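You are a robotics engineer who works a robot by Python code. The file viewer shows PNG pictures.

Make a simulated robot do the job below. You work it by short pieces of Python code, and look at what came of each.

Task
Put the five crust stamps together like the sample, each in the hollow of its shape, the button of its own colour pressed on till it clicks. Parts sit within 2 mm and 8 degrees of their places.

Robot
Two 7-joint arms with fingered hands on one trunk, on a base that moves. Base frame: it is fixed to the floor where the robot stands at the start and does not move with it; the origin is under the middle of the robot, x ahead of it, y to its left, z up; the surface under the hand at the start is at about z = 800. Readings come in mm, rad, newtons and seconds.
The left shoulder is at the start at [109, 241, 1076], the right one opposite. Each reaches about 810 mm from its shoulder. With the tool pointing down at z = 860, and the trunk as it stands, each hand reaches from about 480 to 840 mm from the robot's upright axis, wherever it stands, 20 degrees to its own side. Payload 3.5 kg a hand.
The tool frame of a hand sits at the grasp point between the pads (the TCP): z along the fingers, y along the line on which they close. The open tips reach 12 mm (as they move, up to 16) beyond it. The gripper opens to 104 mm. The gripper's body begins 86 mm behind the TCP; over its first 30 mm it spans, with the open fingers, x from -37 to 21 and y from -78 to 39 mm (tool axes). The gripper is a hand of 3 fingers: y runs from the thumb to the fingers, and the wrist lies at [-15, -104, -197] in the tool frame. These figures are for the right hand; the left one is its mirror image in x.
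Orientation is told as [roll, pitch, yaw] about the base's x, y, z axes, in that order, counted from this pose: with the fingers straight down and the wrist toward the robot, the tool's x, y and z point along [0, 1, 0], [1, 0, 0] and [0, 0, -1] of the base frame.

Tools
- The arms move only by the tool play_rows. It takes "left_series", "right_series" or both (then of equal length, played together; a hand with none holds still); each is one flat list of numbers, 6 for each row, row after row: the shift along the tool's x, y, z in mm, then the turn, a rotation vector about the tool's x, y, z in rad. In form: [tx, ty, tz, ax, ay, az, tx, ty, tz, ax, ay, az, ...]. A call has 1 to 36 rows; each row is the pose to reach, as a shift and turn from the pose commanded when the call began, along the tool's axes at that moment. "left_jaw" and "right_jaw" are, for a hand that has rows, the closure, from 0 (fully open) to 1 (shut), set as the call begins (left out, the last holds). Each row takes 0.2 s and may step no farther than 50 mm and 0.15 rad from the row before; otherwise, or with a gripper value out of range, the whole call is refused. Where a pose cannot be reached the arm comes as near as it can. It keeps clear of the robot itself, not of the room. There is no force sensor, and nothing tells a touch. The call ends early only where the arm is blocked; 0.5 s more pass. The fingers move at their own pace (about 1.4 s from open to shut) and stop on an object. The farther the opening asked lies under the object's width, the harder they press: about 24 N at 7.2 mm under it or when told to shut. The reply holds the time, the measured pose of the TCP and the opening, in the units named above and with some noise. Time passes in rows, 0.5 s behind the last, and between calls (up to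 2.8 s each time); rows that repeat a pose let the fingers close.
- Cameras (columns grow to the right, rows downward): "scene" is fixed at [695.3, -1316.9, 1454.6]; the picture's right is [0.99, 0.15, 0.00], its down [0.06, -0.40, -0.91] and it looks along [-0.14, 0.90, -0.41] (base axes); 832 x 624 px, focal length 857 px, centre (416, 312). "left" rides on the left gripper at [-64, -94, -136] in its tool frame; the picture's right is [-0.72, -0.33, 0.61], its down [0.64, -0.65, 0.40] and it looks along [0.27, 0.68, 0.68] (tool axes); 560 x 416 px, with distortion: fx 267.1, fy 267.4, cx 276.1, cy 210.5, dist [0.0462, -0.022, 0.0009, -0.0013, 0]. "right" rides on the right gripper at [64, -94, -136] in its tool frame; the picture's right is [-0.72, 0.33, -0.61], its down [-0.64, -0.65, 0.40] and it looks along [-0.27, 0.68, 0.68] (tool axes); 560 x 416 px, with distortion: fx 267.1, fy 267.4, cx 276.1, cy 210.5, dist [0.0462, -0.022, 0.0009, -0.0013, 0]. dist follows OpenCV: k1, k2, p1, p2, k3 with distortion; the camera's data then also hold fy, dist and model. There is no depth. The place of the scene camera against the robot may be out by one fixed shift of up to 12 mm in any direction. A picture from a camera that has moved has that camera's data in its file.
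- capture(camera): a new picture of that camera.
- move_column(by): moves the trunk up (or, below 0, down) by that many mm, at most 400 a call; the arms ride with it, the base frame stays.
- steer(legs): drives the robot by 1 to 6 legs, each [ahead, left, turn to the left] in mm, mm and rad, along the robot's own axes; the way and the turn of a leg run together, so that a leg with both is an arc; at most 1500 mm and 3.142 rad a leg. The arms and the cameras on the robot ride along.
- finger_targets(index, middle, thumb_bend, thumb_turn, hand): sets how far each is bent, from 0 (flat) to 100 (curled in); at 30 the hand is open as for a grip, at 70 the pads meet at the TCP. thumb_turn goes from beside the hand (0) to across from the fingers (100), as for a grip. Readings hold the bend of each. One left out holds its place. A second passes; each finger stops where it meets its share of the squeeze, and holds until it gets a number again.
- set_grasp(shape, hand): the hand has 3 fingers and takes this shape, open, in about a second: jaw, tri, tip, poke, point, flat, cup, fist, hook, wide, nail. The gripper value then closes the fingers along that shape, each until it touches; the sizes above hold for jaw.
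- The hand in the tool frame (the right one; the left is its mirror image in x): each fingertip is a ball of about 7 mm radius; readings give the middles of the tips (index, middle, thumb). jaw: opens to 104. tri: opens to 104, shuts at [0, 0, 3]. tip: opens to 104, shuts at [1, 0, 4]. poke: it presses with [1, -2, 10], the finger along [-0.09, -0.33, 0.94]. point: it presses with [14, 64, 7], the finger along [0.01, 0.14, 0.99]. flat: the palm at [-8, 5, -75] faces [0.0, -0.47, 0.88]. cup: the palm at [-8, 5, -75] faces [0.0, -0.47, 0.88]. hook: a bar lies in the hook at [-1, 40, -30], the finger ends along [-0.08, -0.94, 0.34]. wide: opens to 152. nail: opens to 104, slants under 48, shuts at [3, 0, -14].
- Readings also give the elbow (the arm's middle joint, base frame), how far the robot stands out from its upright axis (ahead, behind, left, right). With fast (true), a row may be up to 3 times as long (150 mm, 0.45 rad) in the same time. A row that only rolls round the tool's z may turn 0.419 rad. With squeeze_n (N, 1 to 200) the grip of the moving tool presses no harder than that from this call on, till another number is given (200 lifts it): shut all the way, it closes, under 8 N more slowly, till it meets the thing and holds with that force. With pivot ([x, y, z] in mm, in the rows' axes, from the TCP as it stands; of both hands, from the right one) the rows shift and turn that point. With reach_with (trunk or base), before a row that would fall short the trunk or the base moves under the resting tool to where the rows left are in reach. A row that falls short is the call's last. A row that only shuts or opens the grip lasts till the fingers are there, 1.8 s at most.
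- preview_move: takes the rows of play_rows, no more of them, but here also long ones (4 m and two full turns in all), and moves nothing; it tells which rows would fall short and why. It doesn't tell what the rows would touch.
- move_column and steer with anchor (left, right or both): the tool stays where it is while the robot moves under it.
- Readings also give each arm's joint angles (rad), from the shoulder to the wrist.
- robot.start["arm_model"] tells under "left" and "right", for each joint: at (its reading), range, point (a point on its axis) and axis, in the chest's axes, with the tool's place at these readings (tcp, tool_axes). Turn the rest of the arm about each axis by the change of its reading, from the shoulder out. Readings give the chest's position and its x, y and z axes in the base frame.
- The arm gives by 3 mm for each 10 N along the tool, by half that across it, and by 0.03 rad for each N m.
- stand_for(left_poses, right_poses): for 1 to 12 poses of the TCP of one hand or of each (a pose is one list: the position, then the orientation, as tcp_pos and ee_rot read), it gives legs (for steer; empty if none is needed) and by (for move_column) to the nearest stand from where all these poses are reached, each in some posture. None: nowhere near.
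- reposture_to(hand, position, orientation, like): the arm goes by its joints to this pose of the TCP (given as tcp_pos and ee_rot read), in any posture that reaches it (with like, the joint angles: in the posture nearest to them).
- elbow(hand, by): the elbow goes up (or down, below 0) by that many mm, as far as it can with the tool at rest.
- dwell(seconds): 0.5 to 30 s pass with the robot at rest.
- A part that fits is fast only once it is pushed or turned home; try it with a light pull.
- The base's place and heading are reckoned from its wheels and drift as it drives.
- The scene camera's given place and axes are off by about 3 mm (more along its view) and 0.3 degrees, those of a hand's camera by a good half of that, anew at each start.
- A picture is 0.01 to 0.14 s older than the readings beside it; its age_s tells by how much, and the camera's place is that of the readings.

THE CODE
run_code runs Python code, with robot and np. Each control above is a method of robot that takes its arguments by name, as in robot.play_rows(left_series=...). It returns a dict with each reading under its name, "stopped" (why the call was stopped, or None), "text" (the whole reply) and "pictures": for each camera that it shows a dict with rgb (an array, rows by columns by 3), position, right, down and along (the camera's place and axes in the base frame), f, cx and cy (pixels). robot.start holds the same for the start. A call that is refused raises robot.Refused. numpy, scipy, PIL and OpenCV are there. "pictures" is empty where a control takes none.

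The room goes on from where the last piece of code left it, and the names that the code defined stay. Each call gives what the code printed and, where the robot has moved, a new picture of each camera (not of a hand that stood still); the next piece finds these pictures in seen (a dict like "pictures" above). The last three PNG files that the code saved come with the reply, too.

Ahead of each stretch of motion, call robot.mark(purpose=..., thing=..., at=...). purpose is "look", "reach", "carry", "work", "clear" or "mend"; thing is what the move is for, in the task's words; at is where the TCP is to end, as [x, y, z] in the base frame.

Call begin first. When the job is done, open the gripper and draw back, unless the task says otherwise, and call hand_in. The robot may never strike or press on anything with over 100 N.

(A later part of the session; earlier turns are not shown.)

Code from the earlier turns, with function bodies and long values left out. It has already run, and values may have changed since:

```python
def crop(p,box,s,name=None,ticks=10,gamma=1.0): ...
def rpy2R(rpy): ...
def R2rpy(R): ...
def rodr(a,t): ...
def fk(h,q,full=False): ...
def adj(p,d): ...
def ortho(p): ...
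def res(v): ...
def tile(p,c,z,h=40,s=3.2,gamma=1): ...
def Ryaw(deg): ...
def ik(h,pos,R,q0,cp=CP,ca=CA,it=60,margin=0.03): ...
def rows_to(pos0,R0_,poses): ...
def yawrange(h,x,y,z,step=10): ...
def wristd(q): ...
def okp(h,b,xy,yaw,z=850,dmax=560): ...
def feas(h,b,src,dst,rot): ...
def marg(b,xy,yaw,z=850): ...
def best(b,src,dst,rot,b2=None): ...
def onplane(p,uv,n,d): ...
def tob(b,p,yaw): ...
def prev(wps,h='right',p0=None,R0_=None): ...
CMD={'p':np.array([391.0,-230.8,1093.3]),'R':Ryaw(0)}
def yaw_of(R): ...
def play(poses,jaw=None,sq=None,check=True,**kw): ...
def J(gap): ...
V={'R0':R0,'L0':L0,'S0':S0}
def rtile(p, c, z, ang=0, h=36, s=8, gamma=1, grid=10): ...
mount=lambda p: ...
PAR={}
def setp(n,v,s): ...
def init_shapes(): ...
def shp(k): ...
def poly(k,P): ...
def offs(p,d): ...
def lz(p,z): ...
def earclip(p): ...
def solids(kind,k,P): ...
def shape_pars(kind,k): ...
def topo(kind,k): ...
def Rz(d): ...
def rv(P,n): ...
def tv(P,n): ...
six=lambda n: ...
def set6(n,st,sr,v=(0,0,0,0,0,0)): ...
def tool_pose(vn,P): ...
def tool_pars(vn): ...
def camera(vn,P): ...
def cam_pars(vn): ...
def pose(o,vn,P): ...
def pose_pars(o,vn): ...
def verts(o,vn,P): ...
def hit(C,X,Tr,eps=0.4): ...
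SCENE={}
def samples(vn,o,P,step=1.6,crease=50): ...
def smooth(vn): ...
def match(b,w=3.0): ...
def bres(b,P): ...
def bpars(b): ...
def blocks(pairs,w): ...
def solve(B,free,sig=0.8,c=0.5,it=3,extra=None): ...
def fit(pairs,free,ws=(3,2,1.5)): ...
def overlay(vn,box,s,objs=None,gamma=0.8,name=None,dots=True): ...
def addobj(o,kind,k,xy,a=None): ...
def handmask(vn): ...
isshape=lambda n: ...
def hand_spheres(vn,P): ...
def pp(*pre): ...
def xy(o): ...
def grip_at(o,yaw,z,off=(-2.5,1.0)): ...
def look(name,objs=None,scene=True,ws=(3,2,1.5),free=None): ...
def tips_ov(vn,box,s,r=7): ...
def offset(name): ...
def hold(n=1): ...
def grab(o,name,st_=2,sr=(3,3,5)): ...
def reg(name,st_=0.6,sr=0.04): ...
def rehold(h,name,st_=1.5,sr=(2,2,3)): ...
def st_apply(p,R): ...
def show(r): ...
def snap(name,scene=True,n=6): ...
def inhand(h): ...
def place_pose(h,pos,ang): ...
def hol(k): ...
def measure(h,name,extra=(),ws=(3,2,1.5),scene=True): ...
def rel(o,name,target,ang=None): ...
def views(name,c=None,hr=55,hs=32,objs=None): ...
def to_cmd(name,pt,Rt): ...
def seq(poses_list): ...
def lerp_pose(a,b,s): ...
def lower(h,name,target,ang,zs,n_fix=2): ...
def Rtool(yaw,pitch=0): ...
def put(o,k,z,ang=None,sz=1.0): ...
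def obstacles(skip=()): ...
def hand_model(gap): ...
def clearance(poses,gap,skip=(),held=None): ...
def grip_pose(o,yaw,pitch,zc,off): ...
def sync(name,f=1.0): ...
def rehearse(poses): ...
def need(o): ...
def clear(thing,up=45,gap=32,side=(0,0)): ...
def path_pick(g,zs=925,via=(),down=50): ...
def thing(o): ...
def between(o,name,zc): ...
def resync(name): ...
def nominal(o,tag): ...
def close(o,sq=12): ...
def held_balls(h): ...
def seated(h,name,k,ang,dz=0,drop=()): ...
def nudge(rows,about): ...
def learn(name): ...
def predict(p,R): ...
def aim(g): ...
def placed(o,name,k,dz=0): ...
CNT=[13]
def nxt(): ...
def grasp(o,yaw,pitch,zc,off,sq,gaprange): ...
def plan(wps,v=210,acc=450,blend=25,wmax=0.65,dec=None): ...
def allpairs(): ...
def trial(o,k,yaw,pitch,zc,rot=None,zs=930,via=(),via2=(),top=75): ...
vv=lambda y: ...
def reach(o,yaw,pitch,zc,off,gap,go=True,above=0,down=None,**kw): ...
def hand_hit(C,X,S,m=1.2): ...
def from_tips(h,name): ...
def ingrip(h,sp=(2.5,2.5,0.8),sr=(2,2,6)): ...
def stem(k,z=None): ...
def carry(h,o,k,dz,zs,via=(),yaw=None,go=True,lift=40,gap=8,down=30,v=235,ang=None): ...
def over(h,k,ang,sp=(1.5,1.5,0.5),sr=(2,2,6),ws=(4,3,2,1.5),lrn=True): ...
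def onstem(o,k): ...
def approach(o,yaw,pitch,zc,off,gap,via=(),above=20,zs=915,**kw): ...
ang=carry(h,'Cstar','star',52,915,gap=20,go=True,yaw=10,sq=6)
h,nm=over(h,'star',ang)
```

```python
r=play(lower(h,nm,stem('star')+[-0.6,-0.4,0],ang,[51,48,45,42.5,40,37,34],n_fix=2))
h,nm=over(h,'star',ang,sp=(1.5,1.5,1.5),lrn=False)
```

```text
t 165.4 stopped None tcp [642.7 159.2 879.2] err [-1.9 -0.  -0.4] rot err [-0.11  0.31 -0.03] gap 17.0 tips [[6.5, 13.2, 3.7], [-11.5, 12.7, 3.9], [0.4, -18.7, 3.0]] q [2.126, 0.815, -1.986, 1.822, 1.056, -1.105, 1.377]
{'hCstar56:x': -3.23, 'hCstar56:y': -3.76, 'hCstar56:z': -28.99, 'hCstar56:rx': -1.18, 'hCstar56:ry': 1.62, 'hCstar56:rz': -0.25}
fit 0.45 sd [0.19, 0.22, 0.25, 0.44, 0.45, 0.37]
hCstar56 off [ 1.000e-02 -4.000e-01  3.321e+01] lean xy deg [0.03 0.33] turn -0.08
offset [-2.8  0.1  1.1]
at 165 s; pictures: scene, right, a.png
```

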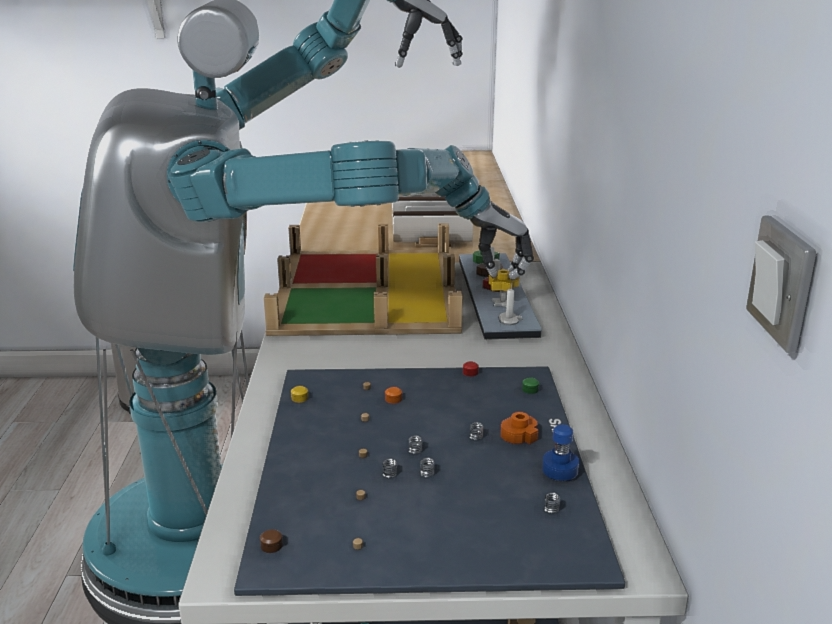

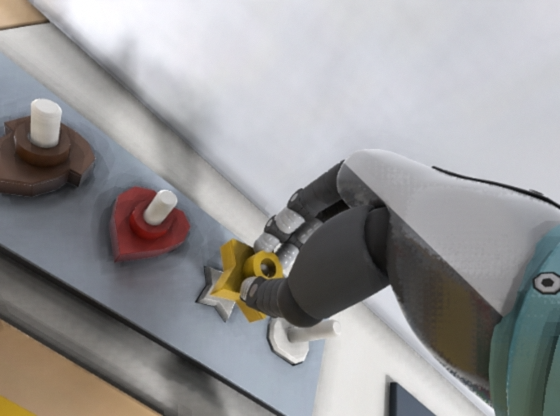

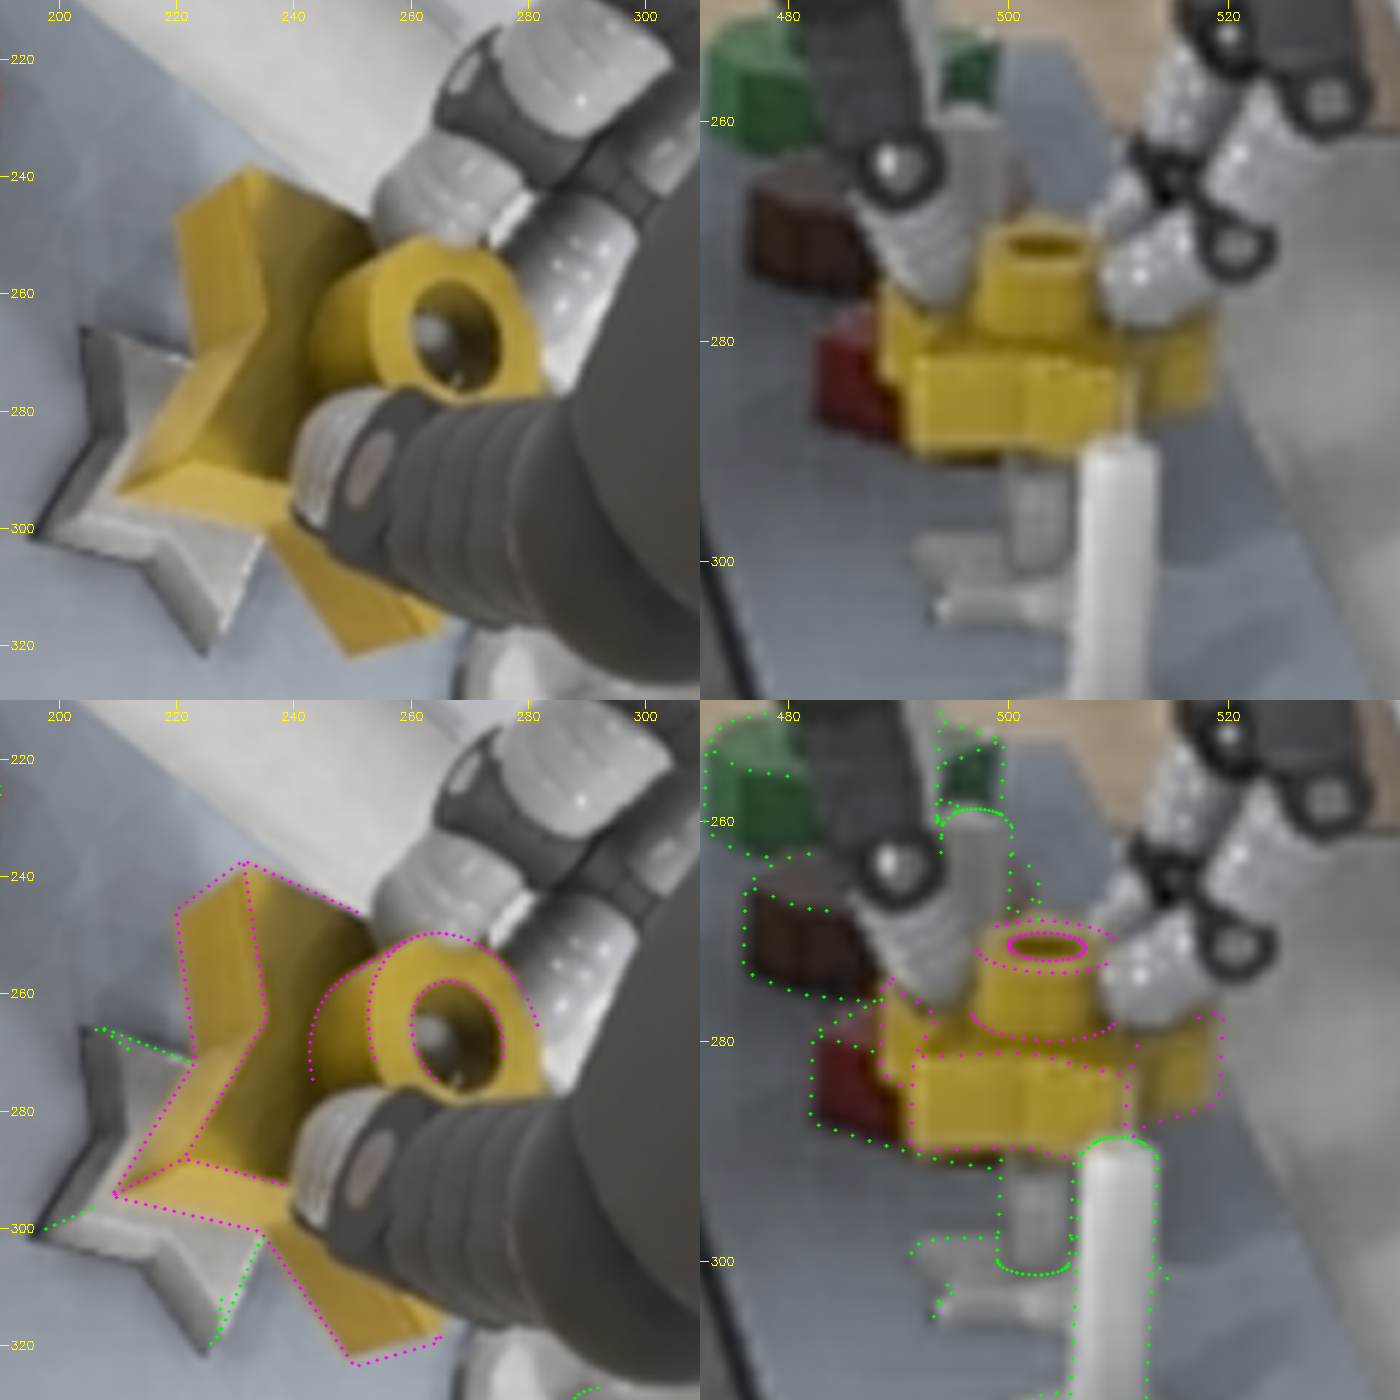

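```python
r=play(lower(h,nm,stem('star'),ang,[29,22,15,9,5.5,3,1,-0.3],n_fix=2))
h,nm=over(h,'star',ang,sp=(1.5,1.5,1.5),lrn=False)
```

```text
t 167.3 stopped None tcp [643.  160.2 847. ] err [-1.6  0.7  0.9] rot err [-0.09 -0.17 -0.15] gap 15.9 tips [[6.5, 13.2, 3.7], [-11.5, 12.7, 3.9], [-1.0, -18.9, 2.8]] q [2.049, 0.817, -1.997, 1.822, 0.958, -1.063, 1.438]
{'hCstar57:x': -2.83, 'hCstar57:y': -3.97, 'hCstar57:z': -29.19, 'hCstar57:rx': -0.73, 'hCstar57:ry': 1.51, 'hCstar57:rz': 2.24}
fit 0.53 sd [0.25, 0.33, 0.39, 0.73, 0.73, 0.55]
hCstar57 off [ 0.57 -0.06  0.7 ] lean xy deg [-0.44 -0.74] turn 2.46
offset [-2.9  0.   2.4]
at 167 s; pictures: scene, right, a.png
```

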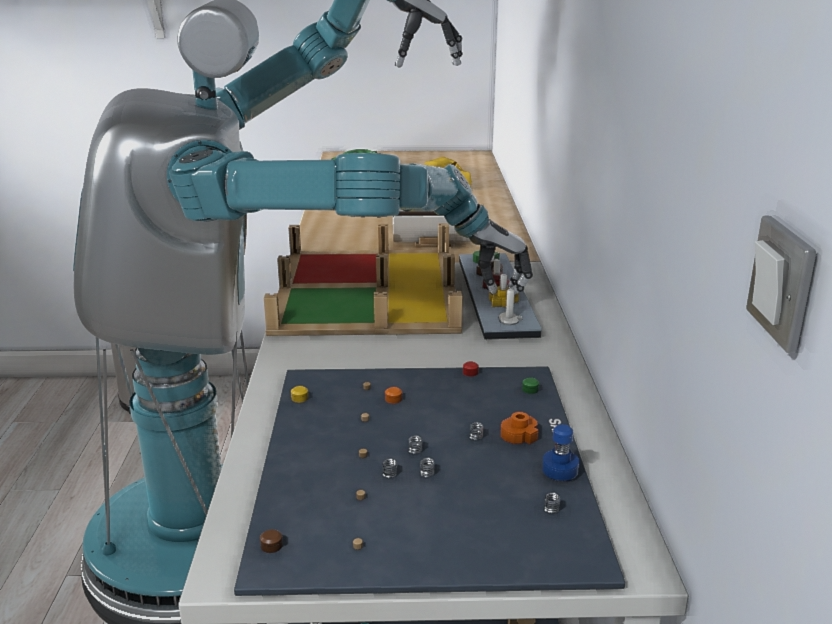

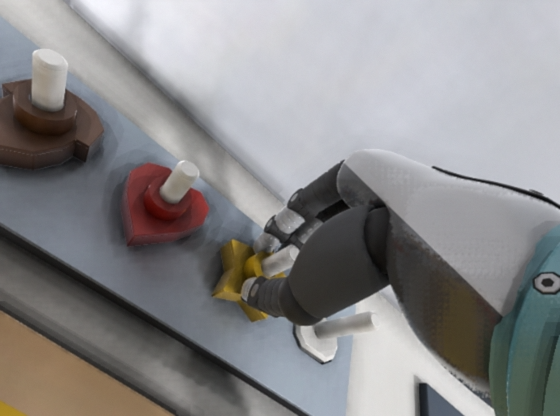

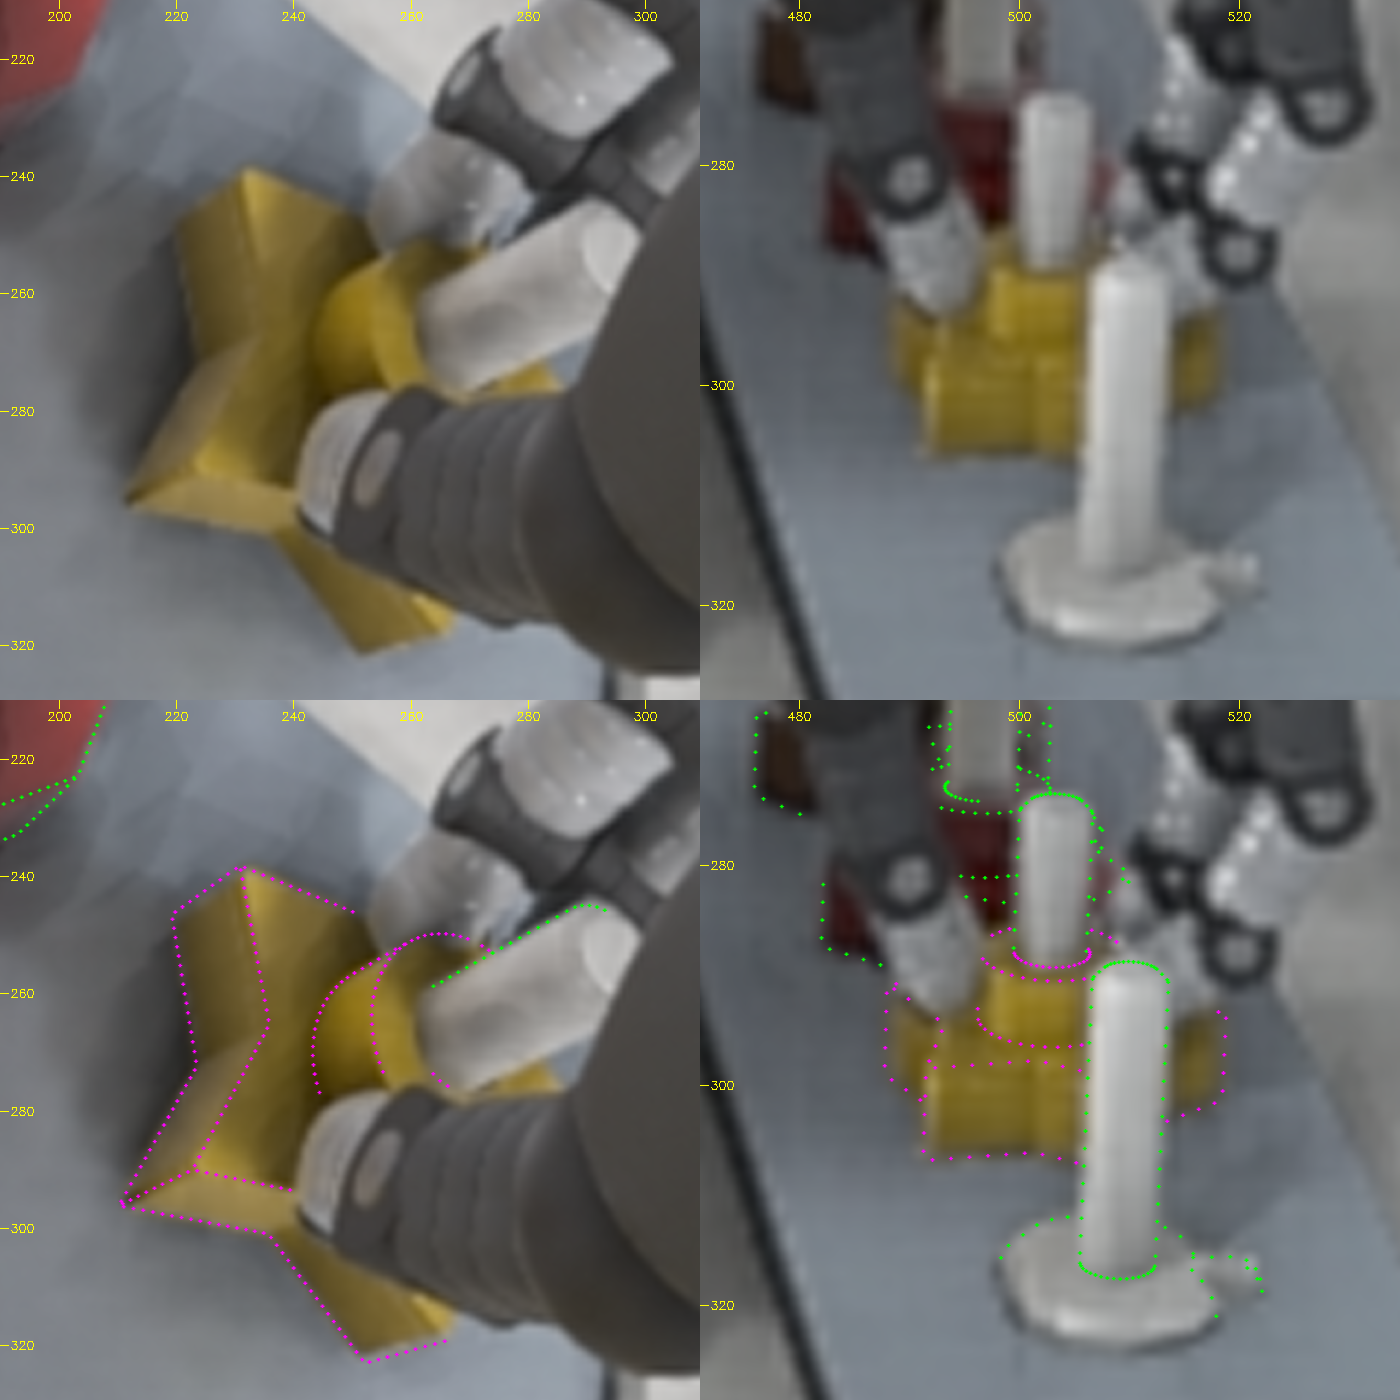

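```python
put('Cstar','star',0.3,ang,sz=1.5); onstem('tCstar','star'); r=clear('star cutter',up=55,gap=42); placed('tCstar',nxt(),'star')
print(need('Cpumpkin'))
for yaw in (-40,-30,-20):
    print(yaw,trial('Cpumpkin','pumpkin',yaw,-2,25,zs=915))
    g=grip_pose('Cpumpkin',yaw,-2,25.3,(-1.3,-2));sv=dict(CMD);CMD['p']=g[0]+[0,0,30];CMD['R']=g[1];print(clearance([g],42,skip=('Cpumpkin',)));CMD.update(sv)
```

```text
t 169.9 stopped None tcp [643.  160.7 901.4] err [-1.6  1.2  0.3] rot err [-0.09 -0.17 -0.15] gap 40.8 tips [[6.1, 27.9, 4.2], [-11.1, 27.8, 4.3], [0.4, -29.0, 2.6]] q [2.142, 0.826, -1.948, 1.824, 1.084, -1.133, 1.349]
fit 0.42 tool [641.8 160.3 902.9] minus cmd [-2.7  0.8  1.8] rpy [ 1.32 -2.07 12.36]
{'v58:x': -1.1, 'v58:y': -0.56, 'v58:z': 0.7, 'v58:rx': 0.03, 'v58:ry': 0.0, 'v58:rz': 0.01}
{'tCstar:x': 640.22, 'tCstar:y': 155.64, 'tCstar:z': 818.9, 'tCstar:rx': 0.27, 'tCstar:ry': -0.18, 'tCstar:rz': 14.11}
fit 0.37 sd [0.18, 0.16, 0.28, 0.39, 0.37, 0.28]
tCstar off [ 0.82 -0.98  0.47] lean xy deg [-0.18 -0.27] turn 1.63
offset [-2.7  0.8  1.7] predicted [-2.9  0.7  1.6]
52.73028094414482
-40 every row is in reach
[('sample', 21), ('S0', 35), ('wall', 89), ('Bleaf', 95)]
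-30 every row is in reach
[('sample', 23), ('S0', 30), ('wall', 83), ('Bleaf', 100)]
-20 every row is in reach
[('S0', 26), ('sample', 29), ('wall', 79), ('Bleaf', 105)]
at 170 s; pictures: scene, right, a.png
```

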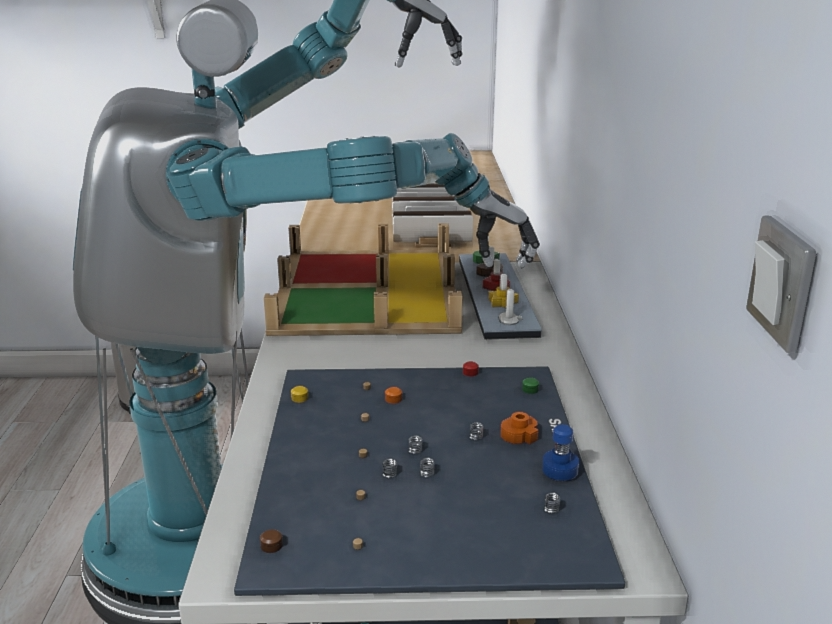

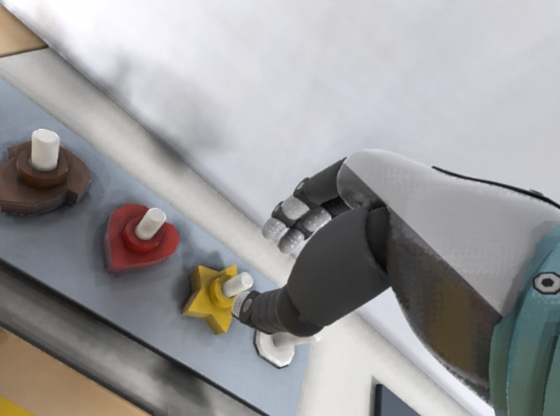

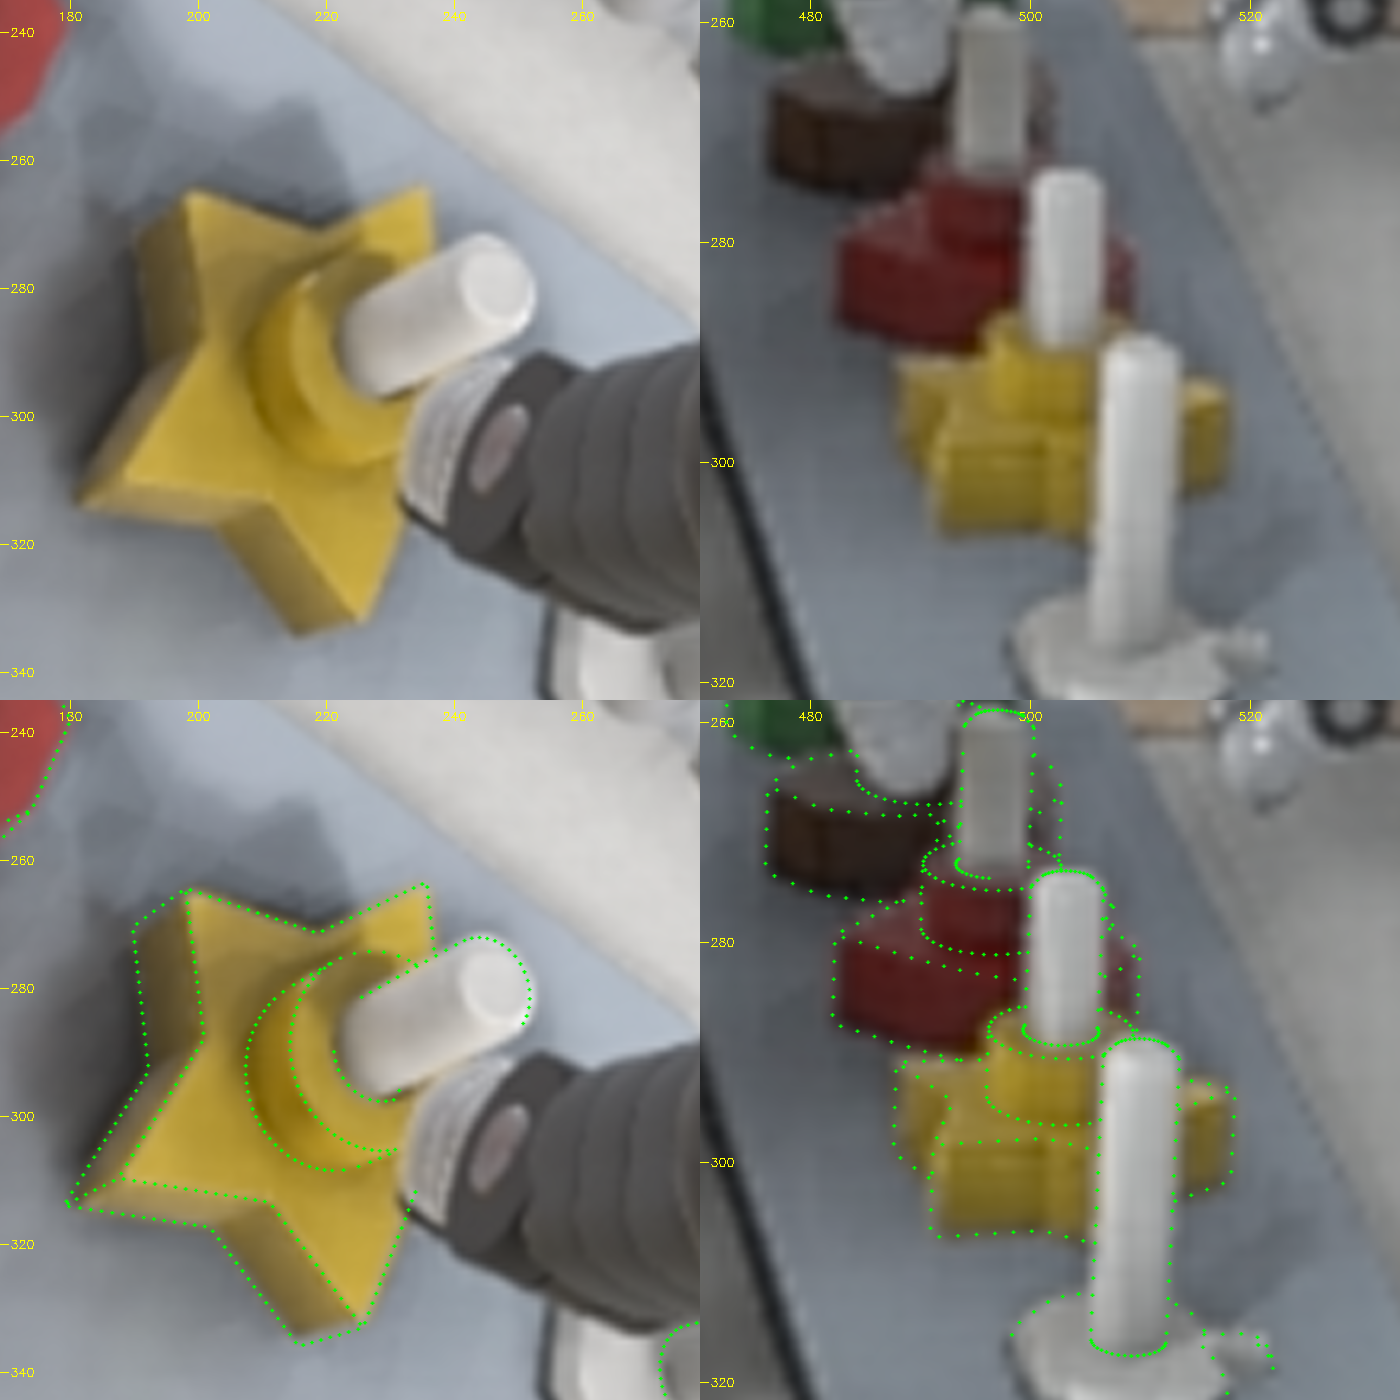

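```python
try: r=approach('Cpumpkin',-30,-2,25.3,(-1.3,-2),42)
except AssertionError as e: print('no',e)
```

```text
18 [('Cpumpkin', 14), ('tPstar', 23), ('sample', 27), ('tPpumpkin', 35)]
t 173.9 stopped None tcp [ 688.9 -280.6  859.1] err [-3.9  0.1  0.4] rot err [0.16 0.09 0.38] gap 40.8 tips [[6.1, 27.9, 4.2], [-11.1, 27.8, 4.3], [0.4, -29.0, 2.6]] q [2.107, 1.567, -1.944, 1.517, 1.002, -1.079, 1.04]
fit 0.2 tool [ 689.8 -281.6  858.5] minus cmd [-3.  -0.9 -0.2] rpy [ -0.    -2.1  -29.69]
{'v59:x': -0.13, 'v59:y': 0.33, 'v59:z': 0.54, 'v59:rx': -0.0, 'v59:ry': 0.0, 'v59:rz': 0.03}
moved [-0.02 -0.01]
{'Cpumpkin:x': 688.53, 'Cpumpkin:y': -281.37, 'Cpumpkin:a': -40.25}
at 174 s; pictures: scene, right, a.png
```

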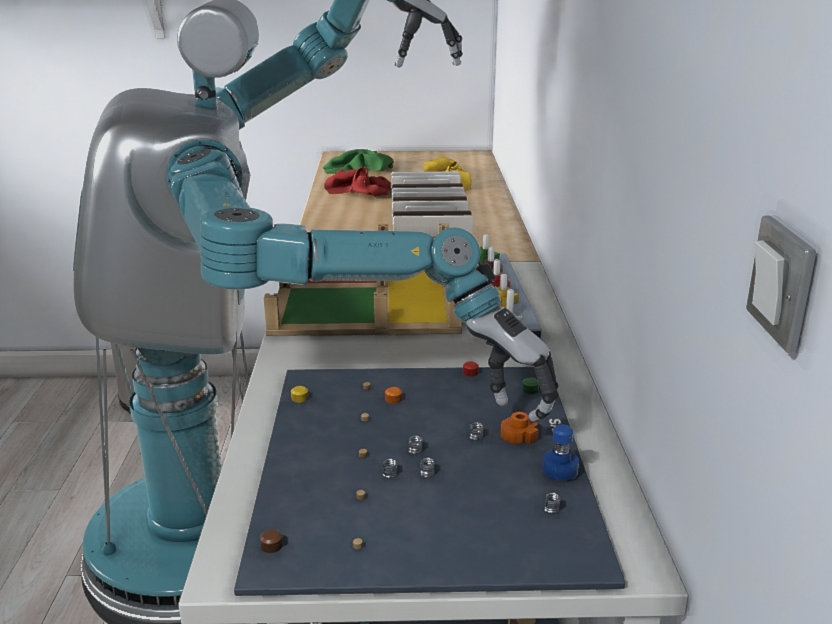

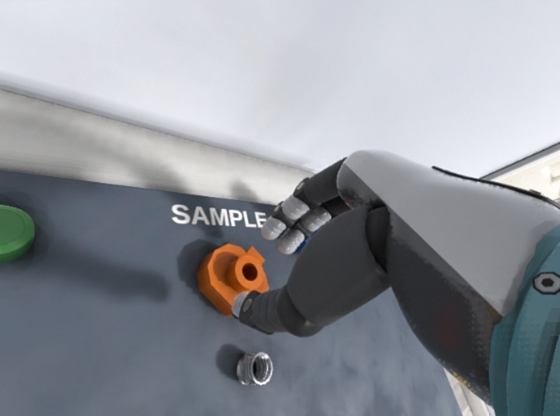

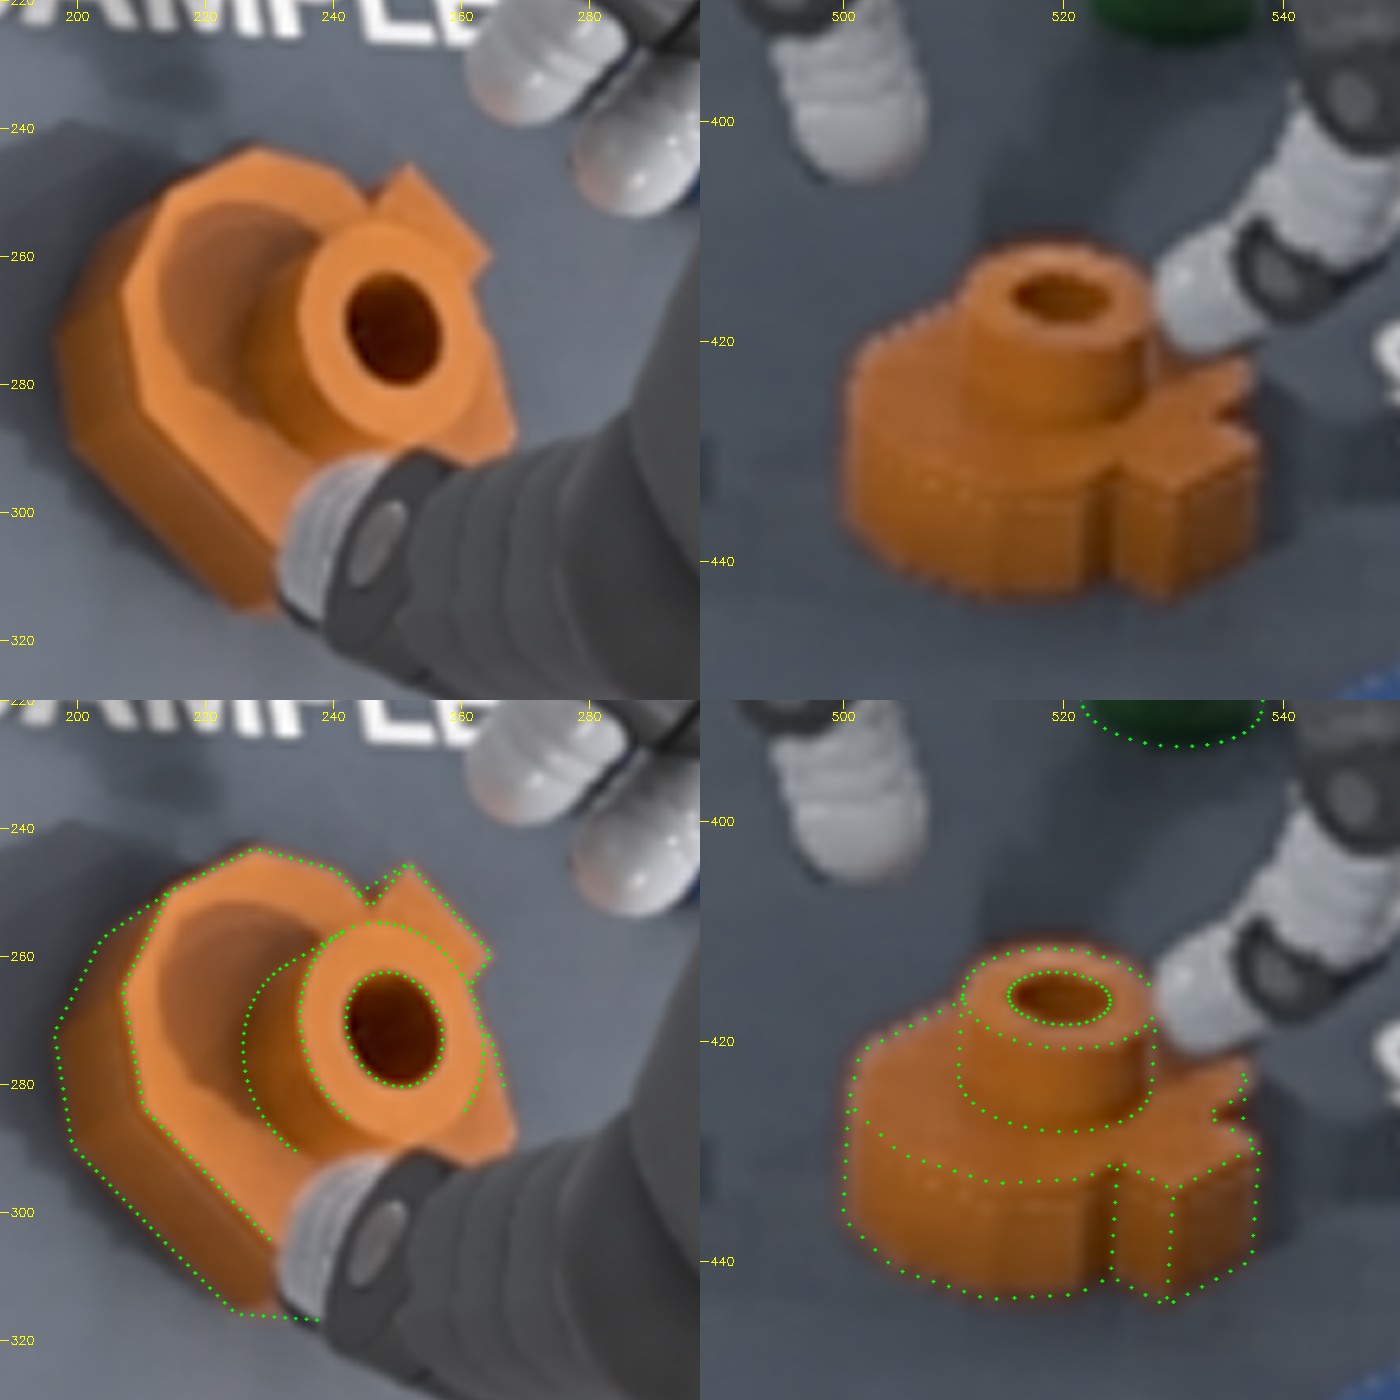

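```python
h=grasp('Cpumpkin',-30,-2,25.1,(-1.3,-2.3),8,(14,27))
h=ingrip(h);learn(str(CNT[0]))
ang=carry(h,'Cpumpkin','pumpkin',52,915,gap=20,go=False);print(ang)
```

```text
fit 0.21 tool [ 689.8 -281.6  858.6] minus cmd [-3.  -0.9 -0.2] rpy [ -0.    -2.1  -29.69]
{'v60:x': -0.15, 'v60:y': 0.33, 'v60:z': 0.56, 'v60:rx': -0.0, 'v60:ry': 0.0, 'v60:rz': 0.03}
offset [-3.  -0.9 -0.2] predicted [-2.  -0.5  0.7]
moved [-0.  0.]
{'Cpumpkin:x': 688.52, 'Cpumpkin:y': -281.37, 'Cpumpkin:a': -40.25}
t 175.0 stopped None tcp [ 690.3 -279.9  837.8] err [-3.7  0.6 -1.6] rot err [0.16 0.09 0.38] gap 40.8 tips [[6.1, 27.9, 4.2], [-11.1, 27.8, 4.3], [0.4, -29.0, 2.6]] q [2.061, 1.555, -1.969, 1.501, 0.993, -1.019, 1.079]
t 176.0 stopped None tcp [ 690.4 -279.8  837.9] err [-3.6  0.7 -1.5] rot err [0.16 0.09 0.38] gap 31.0 tips [[5.6, 23.4, 3.7], [-10.3, 22.3, 3.4], [-0.2, -23.5, 3.5]] q [2.063, 1.555, -1.969, 1.501, 0.993, -1.019, 1.079]
Traceback (most recent call last):
  File "code103", line 1, in <module>
    h=grasp('Cpumpkin',-30,-2,25.1,(-1.3,-2.3),8,(14,27))
  File "code51", line 12, in grasp
    assert gaprange[0]<r['right_finger_gap']<gaprange[1];return h
           ^^^^^^^^^^^^^^^^^^^^^^^^^^^^^^^^^^^^^^^^^^^^^
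AssertionError
at 176 s; pictures: scene, right
```

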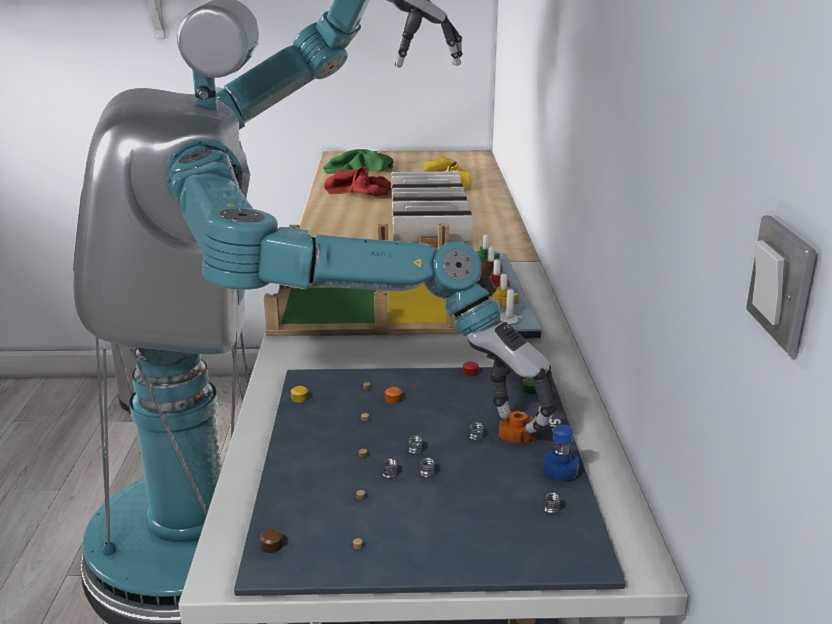

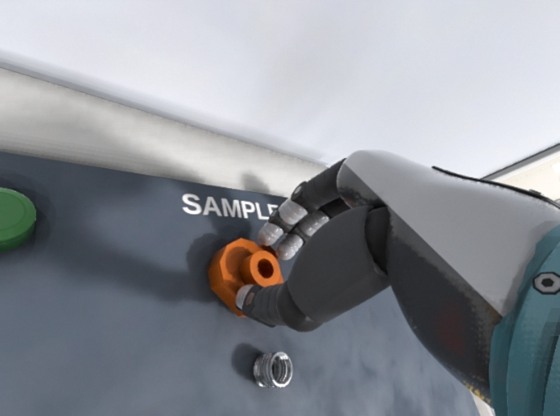

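```python
sv=CMD['p'];g=grip_pose('Cpumpkin',-30,-2,25.1,(-1.3,-2.3));CMD['p']=g[0];h=nominal('Cpumpkin','0');CMD['p']=sv
name=nxt();look(name);h=rehold(h,name,(3,3,1.5),(2,2,8));measure(h,name,ws=(5,4,3,2,1.5));views(name,tool_pose('R'+name,PAR)[0]+[0,0,-8]);print(pose(h,'R'+name,PAR),g[0])
```

```text
fit 0.38 tool [ 690.9 -281.4  838.7] minus cmd [-3.2 -1.  -0.7] rpy [  0.    -1.92 -29.69]
{'v61:x': -0.26, 'v61:y': -0.29, 'v61:z': -1.07, 'v61:rx': -0.01, 'v61:ry': 0.0, 'v61:rz': 0.02}
{'hCpumpkin61:x': -5.89, 'hCpumpkin61:y': -0.91, 'hCpumpkin61:z': -27.77, 'hCpumpkin61:rx': -0.08, 'hCpumpkin61:ry': 1.7, 'hCpumpkin61:rz': -9.94}
fit 0.24 sd [0.2, 0.21, 0.22, 0.45, 0.38, 0.63]
(array([ 686.21679823, -279.69535024,  810.80785137]), array([[ 7.70242838e-01,  6.37745156e-01, -2.66198664e-03],
       [-6.37738048e-01,  7.70247138e-01,  3.08681380e-03],
       [ 4.01898814e-03, -6.79946061e-04,  9.99991693e-01]])) [ 691.06337511 -281.33692158  839.22211266]
at 176 s; pictures: a.png
```

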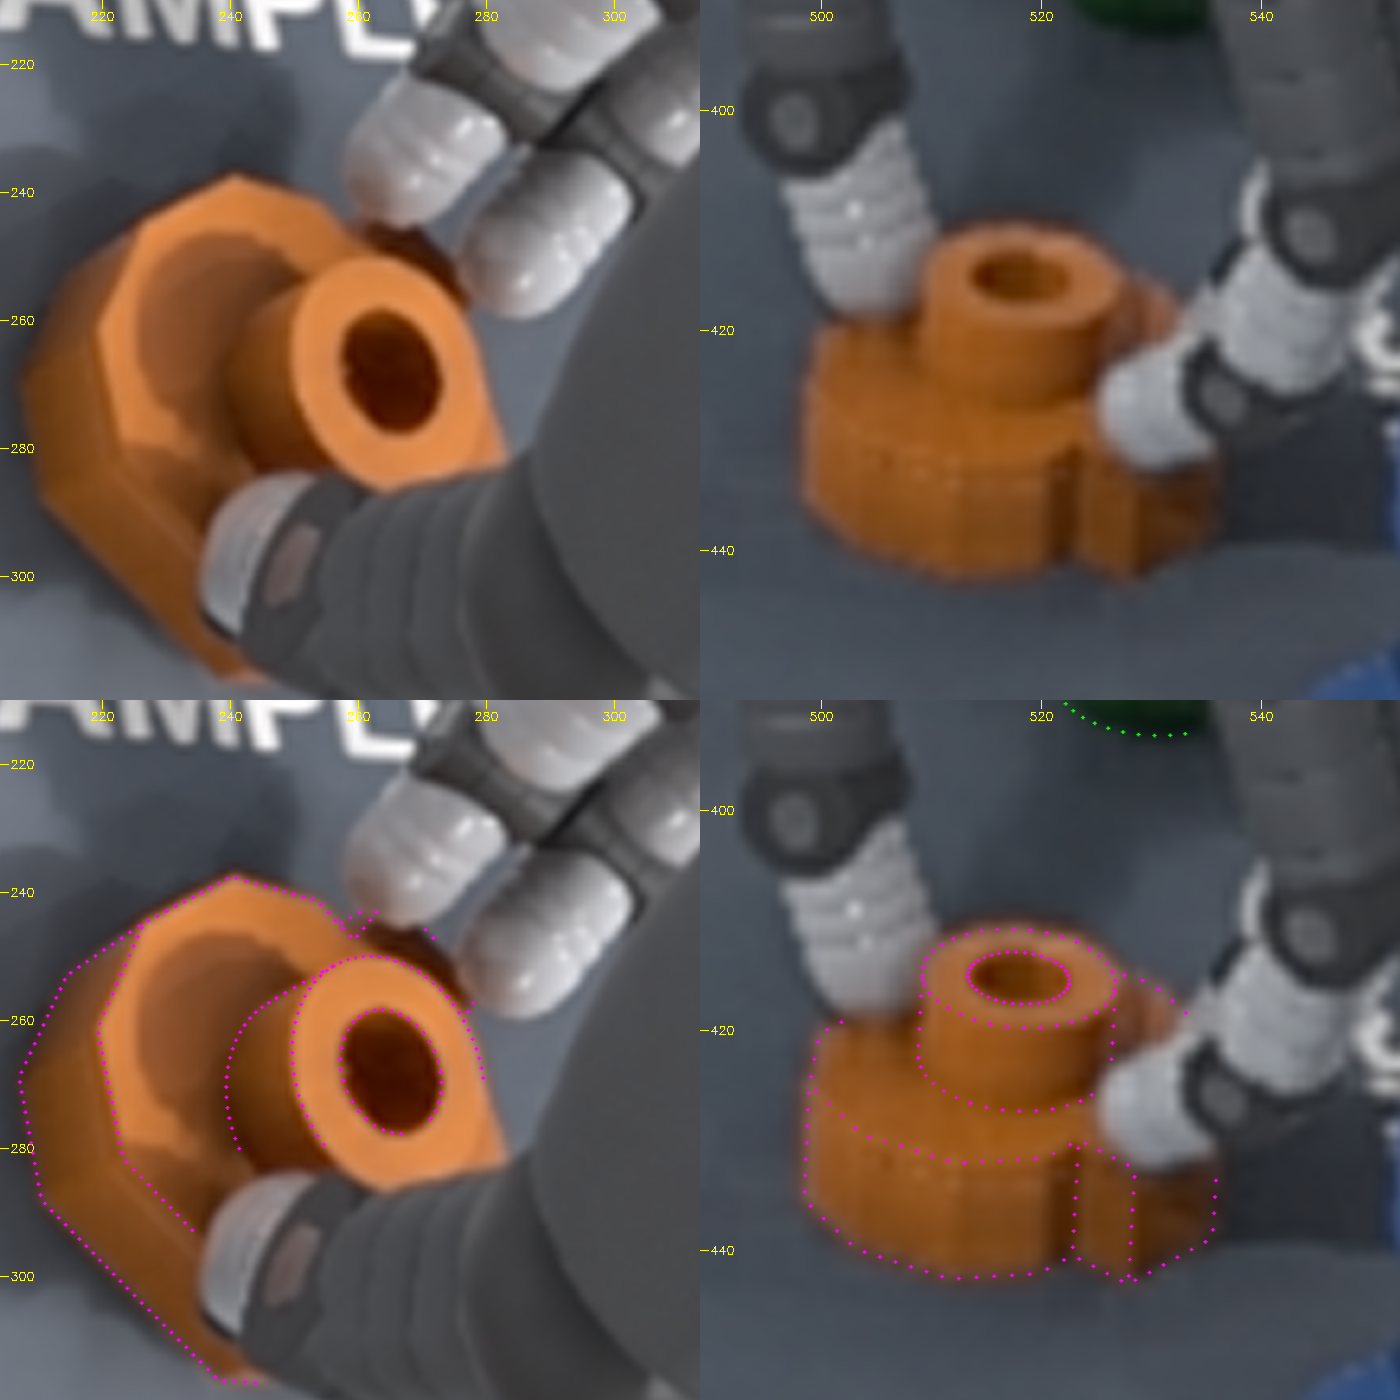

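```python
p=CMD['p']+[0,0,1.7];robot.mark(purpose='reach',thing='pumpkin cutter',at=p.round(1).tolist())
r=play([(p,CMD['R'])]*3,jaw=1,sq=8,check=False)
h=ingrip(h,sp=(2.5,2.5,1.5))
```

```text
t 177.1 stopped None tcp [ 691.2 -279.6  839.7] err [-2.8  0.8 -1.4] rot err [0.16 0.09 0.38] gap 21.6 tips [[6.2, 16.4, 3.6], [-10.9, 17.7, 2.8], [-0.1, -16.5, 3.2]] q [2.065, 1.557, -1.963, 1.503, 0.993, -1.025, 1.077]
fit 0.42 tool [ 690.8 -281.4  840.4] minus cmd [-3.2 -0.9 -0.7] rpy [-2.000e-02 -2.000e+00 -2.968e+01]
{'v62:x': -0.09, 'v62:y': -0.23, 'v62:z': -0.35, 'v62:rx': -0.01, 'v62:ry': 0.0, 'v62:rz': 0.02}
axis from tips [-3.2  1.2]
{'hCpumpkin62:x': -1.42, 'hCpumpkin62:y': -1.95, 'hCpumpkin62:z': -29.02, 'hCpumpkin62:rx': 1.25, 'hCpumpkin62:ry': 1.27, 'hCpumpkin62:rz': -4.52}
fit 0.26 sd [0.22, 0.18, 0.23, 0.38, 0.49, 0.73]
at 177 s; pictures: scene, right, a.png
```

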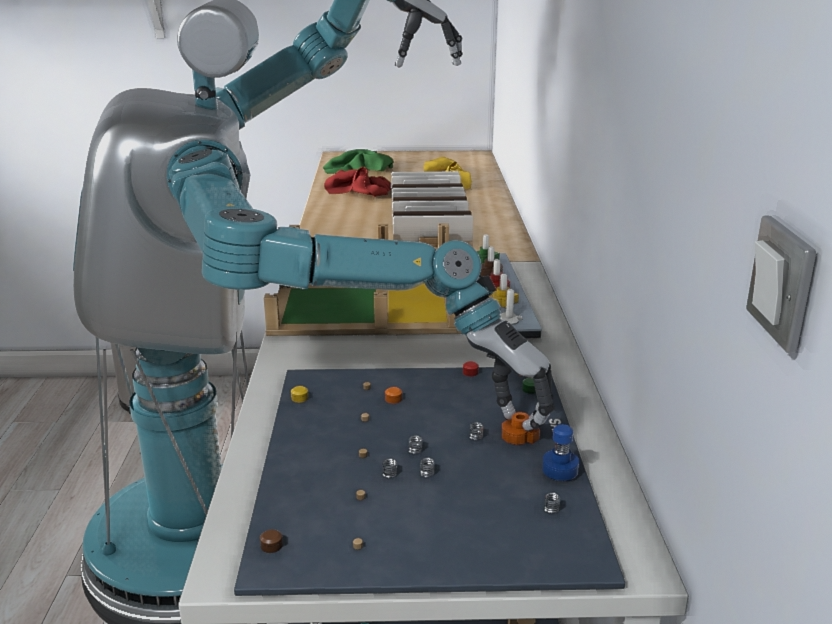

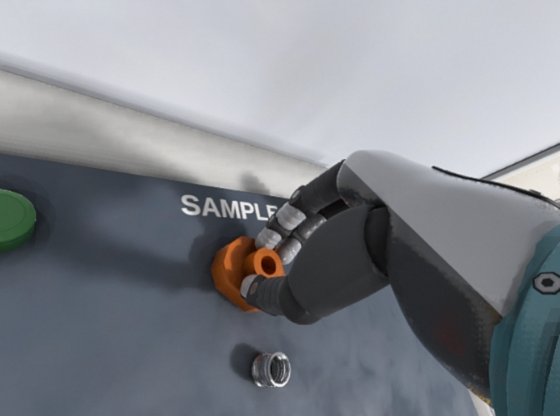

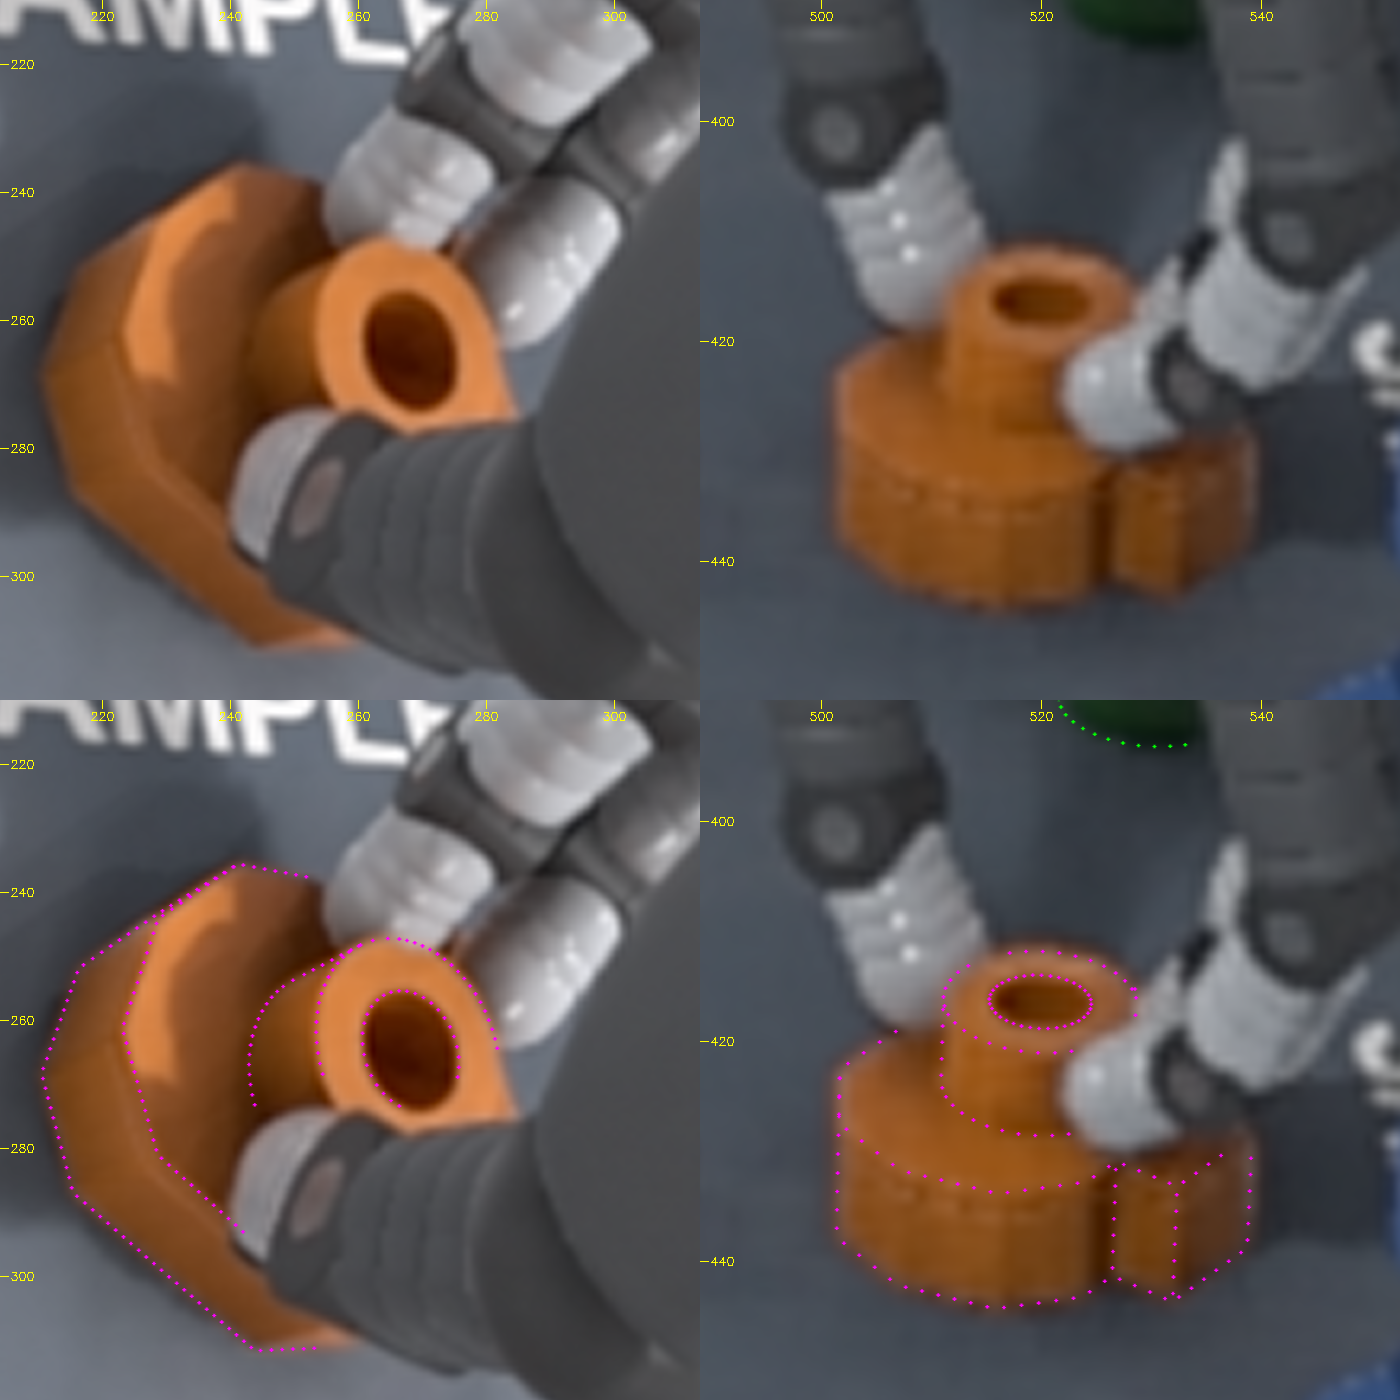

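```python
print(V['R62']['read']['right_fingertips'],V['R62']['read']['right_finger_gap'])
c=robot.capture(camera='right');print(c['text'][:900])
ang=carry(h,'Cpumpkin','pumpkin',52,915,gap=20,go=False);print(ang)
```

```text
[[6.2, 16.4, 3.6], [-10.9, 17.7, 2.8], [-0.1, -16.5, 3.2]] 21.6
taken
17 place yaw 17 [('S0', 26), ('sample', 27), ('tCstar', 39), ('tPstar', 39)]
every row is in reach
12.421562973044255
at 177 s; pictures: scene
```

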